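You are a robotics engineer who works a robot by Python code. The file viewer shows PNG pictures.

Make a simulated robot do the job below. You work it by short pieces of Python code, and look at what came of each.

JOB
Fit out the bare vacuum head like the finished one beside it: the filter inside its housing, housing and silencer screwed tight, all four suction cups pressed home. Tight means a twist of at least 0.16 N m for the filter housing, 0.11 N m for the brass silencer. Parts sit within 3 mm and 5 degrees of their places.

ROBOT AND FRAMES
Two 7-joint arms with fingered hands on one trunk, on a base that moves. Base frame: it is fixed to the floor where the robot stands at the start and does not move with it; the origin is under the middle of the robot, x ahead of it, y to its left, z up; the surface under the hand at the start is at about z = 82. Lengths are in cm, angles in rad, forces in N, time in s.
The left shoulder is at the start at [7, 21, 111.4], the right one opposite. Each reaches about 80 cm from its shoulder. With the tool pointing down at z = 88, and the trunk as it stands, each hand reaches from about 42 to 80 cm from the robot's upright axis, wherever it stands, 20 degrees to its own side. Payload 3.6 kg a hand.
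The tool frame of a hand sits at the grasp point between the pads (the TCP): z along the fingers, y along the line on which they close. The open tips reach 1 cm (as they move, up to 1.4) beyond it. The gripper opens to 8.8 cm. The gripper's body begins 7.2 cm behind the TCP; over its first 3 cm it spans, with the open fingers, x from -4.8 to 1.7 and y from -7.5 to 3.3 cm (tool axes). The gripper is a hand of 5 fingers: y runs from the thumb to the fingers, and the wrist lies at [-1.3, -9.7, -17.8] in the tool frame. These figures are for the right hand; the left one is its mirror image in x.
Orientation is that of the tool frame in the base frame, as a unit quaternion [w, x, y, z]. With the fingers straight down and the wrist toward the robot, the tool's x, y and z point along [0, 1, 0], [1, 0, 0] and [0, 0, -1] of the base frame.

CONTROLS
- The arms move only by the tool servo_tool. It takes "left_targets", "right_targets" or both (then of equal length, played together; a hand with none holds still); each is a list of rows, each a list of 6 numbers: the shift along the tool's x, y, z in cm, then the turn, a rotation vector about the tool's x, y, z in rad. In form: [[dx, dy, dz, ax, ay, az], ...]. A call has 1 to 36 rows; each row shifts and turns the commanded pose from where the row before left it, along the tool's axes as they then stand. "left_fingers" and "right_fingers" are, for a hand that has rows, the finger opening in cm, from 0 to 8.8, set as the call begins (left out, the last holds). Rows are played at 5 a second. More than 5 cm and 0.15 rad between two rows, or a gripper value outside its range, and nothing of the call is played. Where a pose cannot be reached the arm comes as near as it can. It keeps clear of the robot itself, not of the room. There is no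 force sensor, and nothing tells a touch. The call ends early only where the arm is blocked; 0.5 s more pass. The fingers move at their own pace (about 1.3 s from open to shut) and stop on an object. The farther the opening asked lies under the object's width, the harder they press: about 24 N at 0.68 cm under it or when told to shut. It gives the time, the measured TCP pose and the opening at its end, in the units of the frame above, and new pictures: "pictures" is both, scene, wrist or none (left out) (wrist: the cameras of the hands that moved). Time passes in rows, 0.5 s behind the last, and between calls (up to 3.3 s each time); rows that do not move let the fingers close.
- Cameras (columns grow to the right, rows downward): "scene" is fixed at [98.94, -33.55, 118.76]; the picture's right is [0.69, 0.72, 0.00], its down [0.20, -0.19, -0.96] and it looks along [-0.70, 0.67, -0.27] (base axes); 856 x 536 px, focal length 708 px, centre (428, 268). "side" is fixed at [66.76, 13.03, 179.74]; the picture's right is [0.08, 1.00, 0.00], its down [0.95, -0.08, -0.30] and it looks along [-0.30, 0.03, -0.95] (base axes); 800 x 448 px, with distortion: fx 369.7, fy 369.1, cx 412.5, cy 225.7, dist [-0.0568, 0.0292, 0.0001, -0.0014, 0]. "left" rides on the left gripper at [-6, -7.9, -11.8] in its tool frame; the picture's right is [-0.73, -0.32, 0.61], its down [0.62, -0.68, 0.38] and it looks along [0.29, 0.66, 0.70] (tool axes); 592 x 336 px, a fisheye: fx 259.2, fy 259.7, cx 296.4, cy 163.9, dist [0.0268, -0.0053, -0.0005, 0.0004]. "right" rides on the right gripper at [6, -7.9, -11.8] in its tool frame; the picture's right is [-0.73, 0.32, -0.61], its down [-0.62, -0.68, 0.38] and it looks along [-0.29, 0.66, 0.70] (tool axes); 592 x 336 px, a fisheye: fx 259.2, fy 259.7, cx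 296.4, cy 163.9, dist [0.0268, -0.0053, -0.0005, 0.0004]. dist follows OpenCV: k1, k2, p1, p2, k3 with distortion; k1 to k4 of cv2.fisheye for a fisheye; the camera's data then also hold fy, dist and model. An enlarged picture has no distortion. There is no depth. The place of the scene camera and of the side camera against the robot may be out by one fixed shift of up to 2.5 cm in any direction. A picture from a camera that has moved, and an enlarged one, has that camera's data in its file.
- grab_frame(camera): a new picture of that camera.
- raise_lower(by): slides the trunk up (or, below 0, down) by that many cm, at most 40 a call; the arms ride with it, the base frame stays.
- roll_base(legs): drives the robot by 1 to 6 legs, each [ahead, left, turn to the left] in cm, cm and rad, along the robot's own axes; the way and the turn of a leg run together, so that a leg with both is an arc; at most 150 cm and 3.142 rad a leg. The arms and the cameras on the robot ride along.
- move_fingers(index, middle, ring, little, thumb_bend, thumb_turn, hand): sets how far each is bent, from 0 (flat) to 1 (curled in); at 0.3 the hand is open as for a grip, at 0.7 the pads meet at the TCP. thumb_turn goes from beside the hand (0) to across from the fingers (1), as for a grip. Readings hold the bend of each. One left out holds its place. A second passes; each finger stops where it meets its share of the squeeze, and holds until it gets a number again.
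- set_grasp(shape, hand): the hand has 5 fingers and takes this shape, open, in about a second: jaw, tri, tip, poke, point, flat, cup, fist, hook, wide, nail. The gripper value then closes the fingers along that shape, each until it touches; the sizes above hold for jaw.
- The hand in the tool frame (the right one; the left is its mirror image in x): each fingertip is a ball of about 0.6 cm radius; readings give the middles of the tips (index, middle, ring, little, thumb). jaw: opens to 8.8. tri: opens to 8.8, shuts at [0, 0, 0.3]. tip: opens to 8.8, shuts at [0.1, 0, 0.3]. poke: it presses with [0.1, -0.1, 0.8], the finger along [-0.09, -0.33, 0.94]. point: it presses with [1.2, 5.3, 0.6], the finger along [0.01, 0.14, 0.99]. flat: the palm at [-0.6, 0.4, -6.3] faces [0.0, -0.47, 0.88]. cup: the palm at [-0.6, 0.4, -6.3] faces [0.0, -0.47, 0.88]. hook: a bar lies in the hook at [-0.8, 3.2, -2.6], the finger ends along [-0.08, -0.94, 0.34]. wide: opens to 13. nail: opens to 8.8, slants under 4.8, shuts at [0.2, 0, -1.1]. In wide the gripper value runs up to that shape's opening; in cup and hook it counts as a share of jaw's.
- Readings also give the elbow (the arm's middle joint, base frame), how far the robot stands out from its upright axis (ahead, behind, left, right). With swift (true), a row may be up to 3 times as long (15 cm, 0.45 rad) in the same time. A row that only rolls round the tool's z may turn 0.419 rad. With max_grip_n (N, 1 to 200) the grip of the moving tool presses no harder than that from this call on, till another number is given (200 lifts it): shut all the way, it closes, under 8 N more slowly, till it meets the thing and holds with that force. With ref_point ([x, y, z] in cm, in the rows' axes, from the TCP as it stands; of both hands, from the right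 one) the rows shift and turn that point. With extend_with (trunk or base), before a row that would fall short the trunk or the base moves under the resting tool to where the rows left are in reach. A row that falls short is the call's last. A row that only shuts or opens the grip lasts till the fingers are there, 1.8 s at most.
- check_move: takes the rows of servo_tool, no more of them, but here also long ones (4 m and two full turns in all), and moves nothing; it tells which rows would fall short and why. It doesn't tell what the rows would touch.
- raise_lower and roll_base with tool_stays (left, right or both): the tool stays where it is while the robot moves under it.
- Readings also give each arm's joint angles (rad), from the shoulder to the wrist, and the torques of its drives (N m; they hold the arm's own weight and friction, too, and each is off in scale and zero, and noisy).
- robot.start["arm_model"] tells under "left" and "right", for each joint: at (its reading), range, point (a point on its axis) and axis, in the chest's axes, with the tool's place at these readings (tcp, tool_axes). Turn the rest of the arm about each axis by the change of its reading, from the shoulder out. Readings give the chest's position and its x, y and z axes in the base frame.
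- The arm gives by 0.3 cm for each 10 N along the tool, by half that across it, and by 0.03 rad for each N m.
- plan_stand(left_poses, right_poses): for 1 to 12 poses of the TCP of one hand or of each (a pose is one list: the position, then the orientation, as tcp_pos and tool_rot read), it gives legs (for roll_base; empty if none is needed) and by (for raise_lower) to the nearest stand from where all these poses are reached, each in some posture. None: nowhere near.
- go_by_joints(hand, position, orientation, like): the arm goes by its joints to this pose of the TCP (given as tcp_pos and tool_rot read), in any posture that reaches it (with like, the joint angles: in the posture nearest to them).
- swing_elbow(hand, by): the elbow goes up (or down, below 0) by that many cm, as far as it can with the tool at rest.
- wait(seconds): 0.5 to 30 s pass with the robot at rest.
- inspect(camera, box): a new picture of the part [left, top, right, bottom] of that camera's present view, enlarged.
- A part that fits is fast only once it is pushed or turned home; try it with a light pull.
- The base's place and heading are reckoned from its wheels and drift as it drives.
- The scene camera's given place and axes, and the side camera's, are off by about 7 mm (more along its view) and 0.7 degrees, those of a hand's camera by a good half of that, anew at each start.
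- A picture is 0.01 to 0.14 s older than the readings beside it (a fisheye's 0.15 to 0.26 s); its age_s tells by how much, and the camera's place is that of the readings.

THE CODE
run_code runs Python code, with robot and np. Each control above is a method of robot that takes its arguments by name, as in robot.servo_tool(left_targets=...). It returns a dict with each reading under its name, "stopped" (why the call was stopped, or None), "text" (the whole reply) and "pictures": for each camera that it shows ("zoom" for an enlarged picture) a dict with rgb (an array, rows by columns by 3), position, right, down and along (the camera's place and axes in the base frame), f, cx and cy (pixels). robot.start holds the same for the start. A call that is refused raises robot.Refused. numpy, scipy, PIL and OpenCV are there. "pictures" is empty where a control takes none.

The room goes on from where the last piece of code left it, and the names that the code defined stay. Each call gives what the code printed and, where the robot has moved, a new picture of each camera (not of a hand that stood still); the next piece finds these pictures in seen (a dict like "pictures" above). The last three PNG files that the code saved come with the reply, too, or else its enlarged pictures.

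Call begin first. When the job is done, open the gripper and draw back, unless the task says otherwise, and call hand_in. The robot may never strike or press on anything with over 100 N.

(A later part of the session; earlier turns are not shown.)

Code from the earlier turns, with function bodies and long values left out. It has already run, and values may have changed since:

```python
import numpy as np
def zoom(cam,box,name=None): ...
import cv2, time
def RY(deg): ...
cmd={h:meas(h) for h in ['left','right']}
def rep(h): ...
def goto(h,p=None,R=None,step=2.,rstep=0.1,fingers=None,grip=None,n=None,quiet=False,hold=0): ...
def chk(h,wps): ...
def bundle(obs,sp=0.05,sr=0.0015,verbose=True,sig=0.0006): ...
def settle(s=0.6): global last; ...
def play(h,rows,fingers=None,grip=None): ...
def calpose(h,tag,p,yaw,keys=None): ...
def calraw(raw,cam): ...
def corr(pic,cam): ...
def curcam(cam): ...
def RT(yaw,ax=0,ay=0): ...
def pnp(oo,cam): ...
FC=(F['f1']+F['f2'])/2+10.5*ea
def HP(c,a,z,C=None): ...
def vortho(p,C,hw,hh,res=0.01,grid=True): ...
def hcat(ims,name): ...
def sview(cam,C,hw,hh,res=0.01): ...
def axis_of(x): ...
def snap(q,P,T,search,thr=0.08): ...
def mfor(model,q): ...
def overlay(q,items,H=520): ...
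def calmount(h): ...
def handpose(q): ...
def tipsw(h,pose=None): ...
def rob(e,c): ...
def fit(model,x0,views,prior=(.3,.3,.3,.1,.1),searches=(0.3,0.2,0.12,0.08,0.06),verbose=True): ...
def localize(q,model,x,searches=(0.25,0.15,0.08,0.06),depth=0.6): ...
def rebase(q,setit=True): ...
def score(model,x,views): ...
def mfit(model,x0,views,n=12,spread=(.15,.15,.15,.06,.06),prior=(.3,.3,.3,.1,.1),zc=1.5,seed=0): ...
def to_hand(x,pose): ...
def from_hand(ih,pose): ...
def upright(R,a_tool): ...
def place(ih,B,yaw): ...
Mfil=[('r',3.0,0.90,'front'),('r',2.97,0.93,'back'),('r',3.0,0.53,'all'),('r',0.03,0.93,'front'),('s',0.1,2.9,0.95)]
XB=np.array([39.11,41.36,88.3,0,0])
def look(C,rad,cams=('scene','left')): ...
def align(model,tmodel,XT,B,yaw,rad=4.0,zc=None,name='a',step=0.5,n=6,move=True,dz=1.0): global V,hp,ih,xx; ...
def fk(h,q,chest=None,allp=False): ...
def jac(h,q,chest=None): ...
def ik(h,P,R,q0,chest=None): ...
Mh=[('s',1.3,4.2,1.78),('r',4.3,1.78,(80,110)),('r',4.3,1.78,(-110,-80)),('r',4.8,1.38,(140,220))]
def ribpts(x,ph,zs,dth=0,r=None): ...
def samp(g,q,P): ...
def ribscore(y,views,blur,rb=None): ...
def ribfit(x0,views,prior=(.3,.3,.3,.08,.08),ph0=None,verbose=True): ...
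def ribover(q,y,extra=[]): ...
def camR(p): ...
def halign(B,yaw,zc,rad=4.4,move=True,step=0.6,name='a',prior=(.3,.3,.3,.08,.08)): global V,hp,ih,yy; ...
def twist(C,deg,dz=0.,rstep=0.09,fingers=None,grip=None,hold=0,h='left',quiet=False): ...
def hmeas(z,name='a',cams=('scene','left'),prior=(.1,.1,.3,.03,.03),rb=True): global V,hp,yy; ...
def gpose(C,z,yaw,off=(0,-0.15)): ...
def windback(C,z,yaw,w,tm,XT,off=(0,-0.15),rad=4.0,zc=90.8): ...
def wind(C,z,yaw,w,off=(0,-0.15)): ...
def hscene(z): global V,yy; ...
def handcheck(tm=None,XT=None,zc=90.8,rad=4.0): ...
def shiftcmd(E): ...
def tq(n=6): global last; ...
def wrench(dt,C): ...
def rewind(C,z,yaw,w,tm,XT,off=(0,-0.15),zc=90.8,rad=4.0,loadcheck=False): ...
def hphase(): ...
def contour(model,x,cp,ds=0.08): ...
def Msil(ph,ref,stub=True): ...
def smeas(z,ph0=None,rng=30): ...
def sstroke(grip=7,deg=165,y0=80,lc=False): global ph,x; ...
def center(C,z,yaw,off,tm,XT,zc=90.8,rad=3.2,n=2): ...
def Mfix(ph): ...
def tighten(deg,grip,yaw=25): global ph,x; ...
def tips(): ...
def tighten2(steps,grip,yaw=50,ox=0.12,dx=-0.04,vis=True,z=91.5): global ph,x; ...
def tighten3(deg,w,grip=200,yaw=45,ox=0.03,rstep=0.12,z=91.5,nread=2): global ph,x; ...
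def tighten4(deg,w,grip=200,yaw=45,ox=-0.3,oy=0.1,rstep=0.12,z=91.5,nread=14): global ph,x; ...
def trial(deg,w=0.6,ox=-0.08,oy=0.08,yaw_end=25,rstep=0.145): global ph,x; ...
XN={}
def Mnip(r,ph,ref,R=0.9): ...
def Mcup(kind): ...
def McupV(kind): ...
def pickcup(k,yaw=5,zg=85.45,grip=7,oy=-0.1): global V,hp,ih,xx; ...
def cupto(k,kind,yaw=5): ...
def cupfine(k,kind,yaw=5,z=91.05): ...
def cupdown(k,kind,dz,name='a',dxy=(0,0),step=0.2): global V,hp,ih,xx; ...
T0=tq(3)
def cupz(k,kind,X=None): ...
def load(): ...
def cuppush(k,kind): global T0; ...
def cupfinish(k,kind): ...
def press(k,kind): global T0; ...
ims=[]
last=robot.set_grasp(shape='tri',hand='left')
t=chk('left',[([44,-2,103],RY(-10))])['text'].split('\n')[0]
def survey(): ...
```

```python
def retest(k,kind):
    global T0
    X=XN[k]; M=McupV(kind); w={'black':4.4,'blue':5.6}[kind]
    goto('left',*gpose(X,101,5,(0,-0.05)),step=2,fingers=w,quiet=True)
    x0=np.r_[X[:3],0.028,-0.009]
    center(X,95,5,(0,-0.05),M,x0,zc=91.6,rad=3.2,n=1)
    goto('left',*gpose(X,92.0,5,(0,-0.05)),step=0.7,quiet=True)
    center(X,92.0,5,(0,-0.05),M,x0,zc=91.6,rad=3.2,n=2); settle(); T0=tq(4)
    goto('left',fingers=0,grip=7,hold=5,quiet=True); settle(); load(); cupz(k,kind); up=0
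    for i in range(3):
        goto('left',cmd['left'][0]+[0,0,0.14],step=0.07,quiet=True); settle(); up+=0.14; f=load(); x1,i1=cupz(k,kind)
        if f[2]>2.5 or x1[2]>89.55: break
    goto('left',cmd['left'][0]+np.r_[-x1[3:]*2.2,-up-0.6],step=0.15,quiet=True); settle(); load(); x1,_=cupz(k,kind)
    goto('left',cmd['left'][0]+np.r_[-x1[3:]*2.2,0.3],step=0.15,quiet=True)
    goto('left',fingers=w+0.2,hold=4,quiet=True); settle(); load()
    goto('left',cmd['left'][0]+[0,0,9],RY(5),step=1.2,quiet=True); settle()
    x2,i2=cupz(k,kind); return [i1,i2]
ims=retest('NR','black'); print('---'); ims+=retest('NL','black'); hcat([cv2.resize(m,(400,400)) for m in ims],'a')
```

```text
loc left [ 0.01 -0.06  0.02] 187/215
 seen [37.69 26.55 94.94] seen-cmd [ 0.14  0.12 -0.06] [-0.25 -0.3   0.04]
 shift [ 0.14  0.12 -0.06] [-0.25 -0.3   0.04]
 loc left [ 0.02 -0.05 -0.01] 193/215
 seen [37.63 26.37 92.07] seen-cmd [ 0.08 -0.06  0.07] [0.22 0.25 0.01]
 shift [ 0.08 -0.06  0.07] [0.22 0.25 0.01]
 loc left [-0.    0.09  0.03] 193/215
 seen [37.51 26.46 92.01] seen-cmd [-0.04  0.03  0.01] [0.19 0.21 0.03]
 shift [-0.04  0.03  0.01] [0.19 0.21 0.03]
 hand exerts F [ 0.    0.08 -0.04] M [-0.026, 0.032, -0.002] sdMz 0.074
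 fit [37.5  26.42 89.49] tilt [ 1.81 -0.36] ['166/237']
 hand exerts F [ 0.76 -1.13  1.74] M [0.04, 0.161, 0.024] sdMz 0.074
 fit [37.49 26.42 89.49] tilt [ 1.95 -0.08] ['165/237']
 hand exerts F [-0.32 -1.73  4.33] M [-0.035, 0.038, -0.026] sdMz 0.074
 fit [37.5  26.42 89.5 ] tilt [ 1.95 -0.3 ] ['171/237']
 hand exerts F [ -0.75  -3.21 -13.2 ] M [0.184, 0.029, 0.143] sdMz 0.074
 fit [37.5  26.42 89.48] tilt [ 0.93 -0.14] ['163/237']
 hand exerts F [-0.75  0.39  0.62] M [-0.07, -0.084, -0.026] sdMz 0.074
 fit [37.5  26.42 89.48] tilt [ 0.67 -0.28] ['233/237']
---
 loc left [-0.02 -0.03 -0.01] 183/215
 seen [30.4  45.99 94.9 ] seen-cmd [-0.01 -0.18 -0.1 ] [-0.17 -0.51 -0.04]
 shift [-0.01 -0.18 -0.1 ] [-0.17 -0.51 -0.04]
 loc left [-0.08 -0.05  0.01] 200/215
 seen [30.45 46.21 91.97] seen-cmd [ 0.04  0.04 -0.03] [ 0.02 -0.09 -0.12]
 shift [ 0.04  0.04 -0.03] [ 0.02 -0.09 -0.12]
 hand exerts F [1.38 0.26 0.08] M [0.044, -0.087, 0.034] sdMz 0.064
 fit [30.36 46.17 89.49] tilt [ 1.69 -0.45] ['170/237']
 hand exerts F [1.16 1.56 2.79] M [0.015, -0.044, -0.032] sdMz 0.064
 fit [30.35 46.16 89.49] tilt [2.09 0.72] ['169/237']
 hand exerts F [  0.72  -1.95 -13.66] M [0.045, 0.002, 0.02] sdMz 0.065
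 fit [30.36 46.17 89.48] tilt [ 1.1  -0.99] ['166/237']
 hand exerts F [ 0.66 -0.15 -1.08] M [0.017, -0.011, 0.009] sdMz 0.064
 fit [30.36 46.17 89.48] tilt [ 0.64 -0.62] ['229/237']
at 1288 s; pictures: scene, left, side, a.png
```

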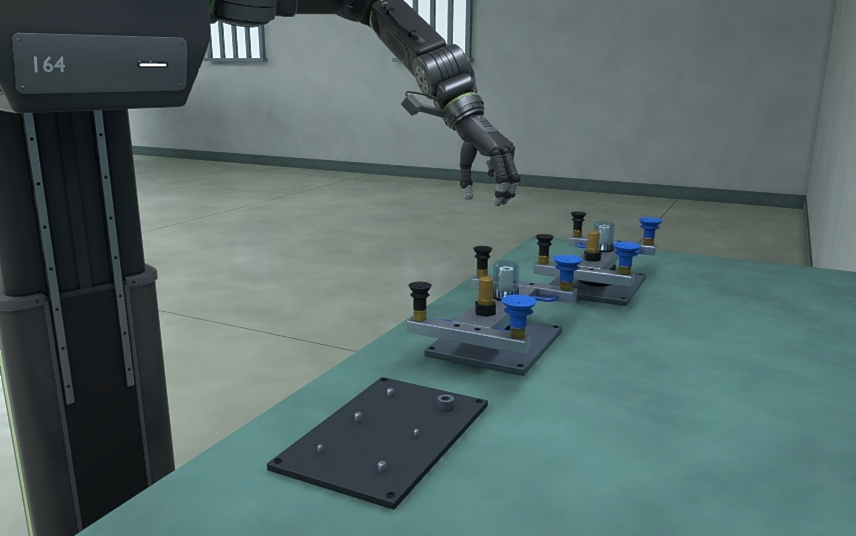

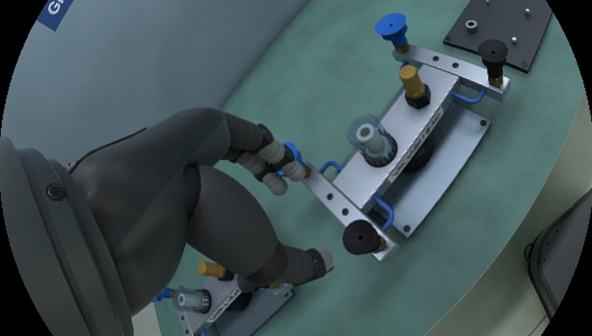

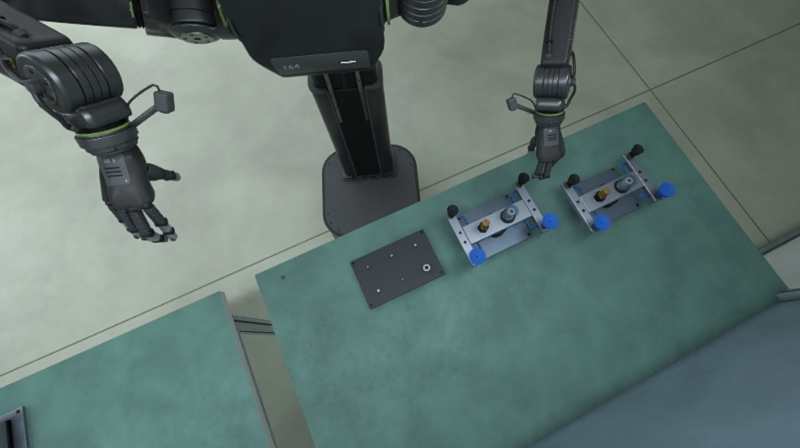

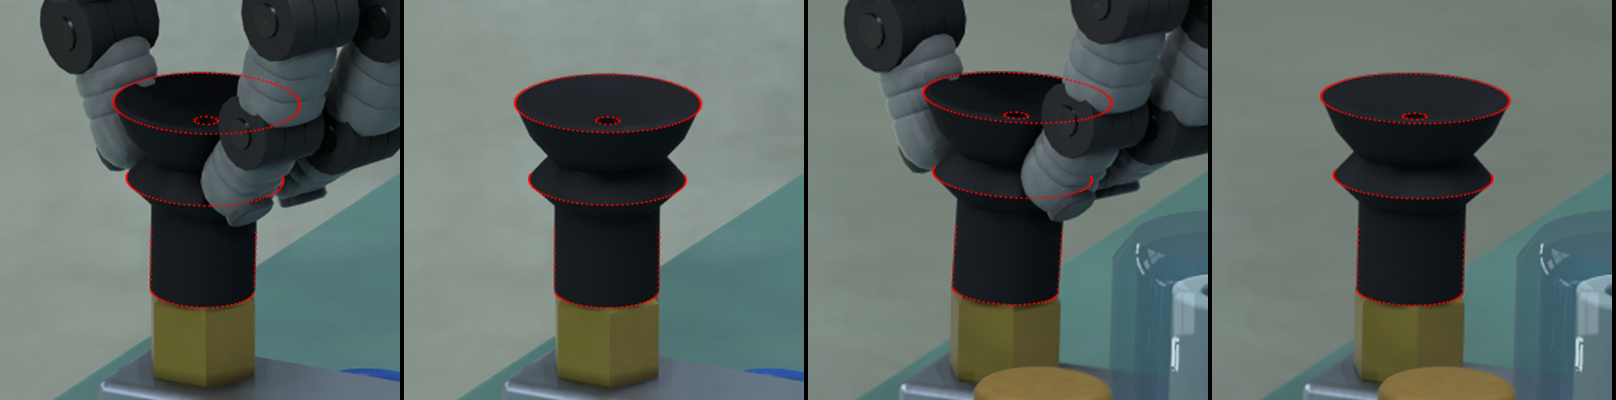

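```python
goto('left',[38,34,105],RY(0),step=2,fingers=8.8,quiet=True)
goto('left',[42,4,108],RY(-10),step=2,quiet=True)
last=robot.set_grasp(shape='jaw',hand='left'); settle(3); rep('left')
survey()
V=look([XB[0],XB[1],90.8],3.6,('scene','side')); V[0]['position']=V[0]['position']+[0.02,-0.03,-0.02]
print('housing',end=''); y=ribfit([XB[0],XB[1],88.33,0,0],V,prior=(.05,.05,.3,.03,.03)); print('rib angle',hphase())
print('filter',end=''); xf=fit(Mfil,[XB[0],XB[1],89.3,0,0],V,prior=(.1,.1,.3,.05,.05),searches=(.1,.06))
x,ph,im=smeas(89.52,21.5,8)
hcat([overlay(V[0],[(Mh,y[:5]),(Mfil,xf)]),im],'b')
zoom('scene',[390,195,680,385],'c')
```

```text
left t 1298.8 pos [ 41.88   3.97 107.92] err [-0.12 -0.03 -0.08] yaw -9.7 rerr(deg) [0.28 0.38 0.34] w 8.79 stop None
NL [30.36 46.17 89.5 ] fit [30.35 46.18 89.47] tilt [ 0.59 -0.59] ['229/237', '129/131']
NR [37.5  26.42 89.5 ] fit [37.5  26.43 89.47] tilt [ 0.67 -0.26] ['232/237', '131/131']
FL [42.77 50.66 89.5 ] fit [42.77 50.65 89.49] tilt [0.1  0.19] ['310/311', '176/178']
FR [49.91 30.91 89.5 ] fit [49.9  30.89 89.5 ] tilt [0.85 0.03] ['304/311', '152/178']
housing rib [39.15 41.33 88.36] tilt [ 0.47 -0.7 ] phase 0.7 score 3.38
rib angle 1.25
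filter fit [39.13 41.39 89.29] tilt [ 0.72 -0.78] ['163/206', '137/206']
 sil z 89.529 phase 22.0 sc 0.86 tilt [0.14 0.08] w 8.79 tq [12.06, -0.17, 5.3, -0.05, -0.42, -0.08, -0.01]
at 1299 s; pictures: scene, left, side, a.png, b.png, c.png
```

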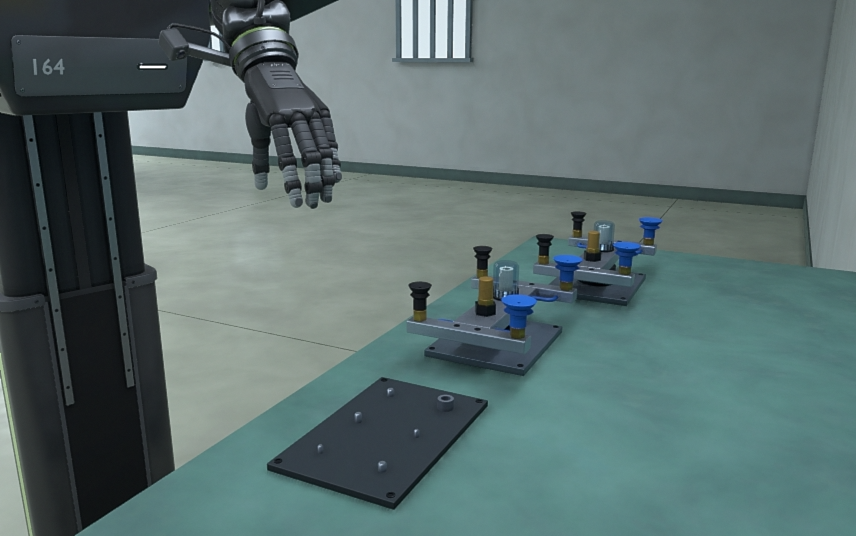

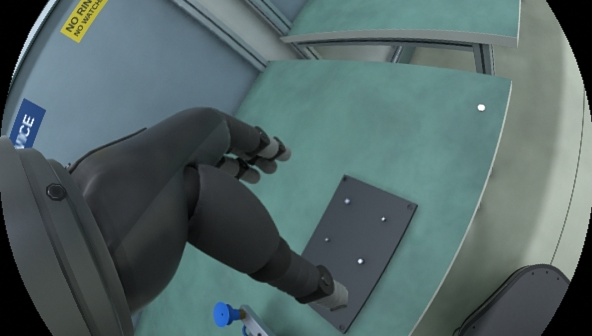

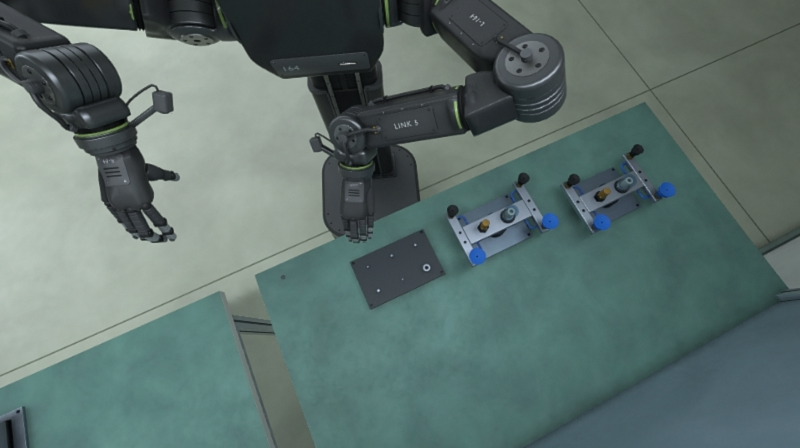

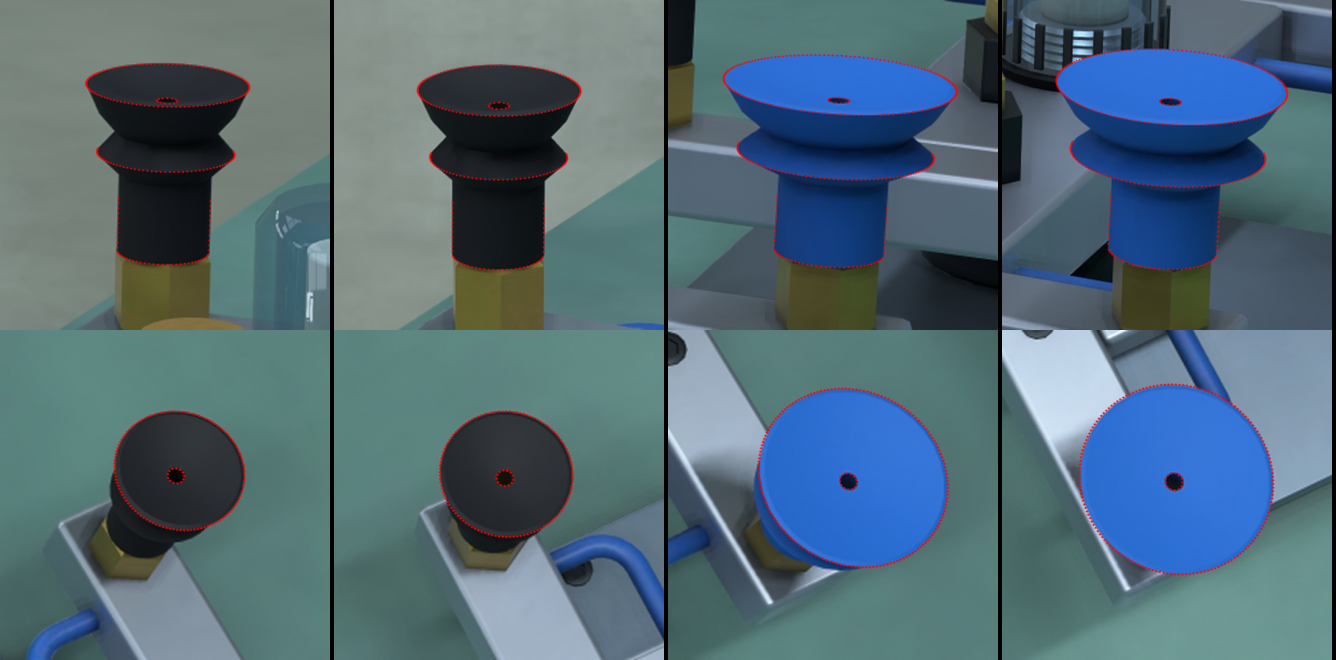

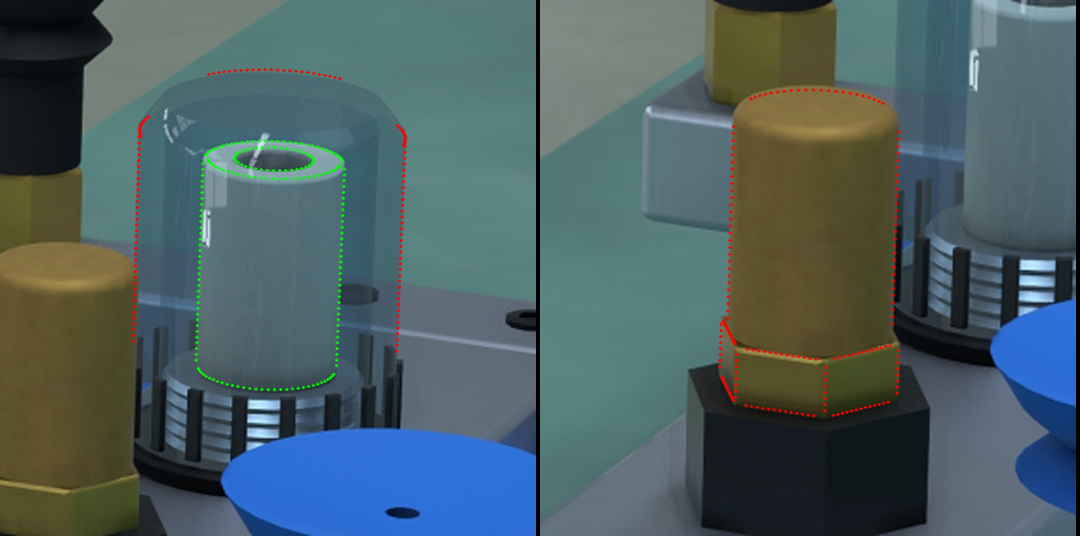

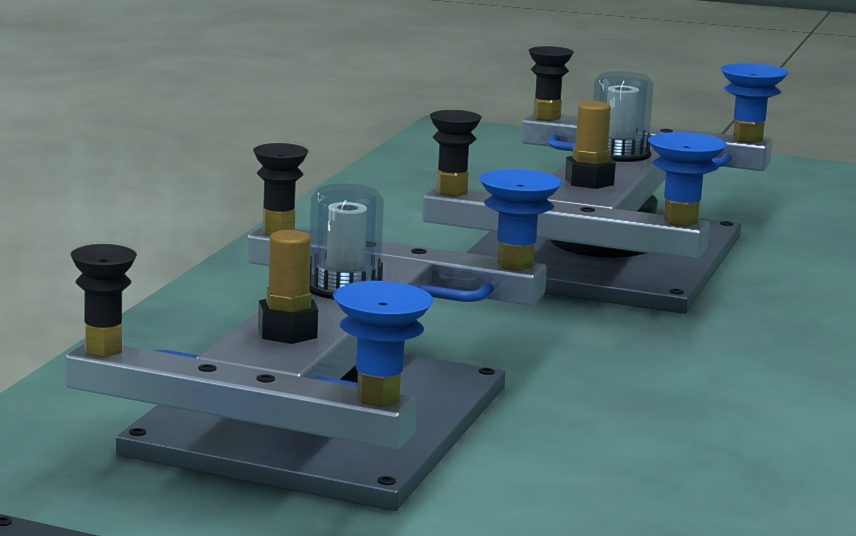

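Request:
hand_in()

```text
Handed in.
```

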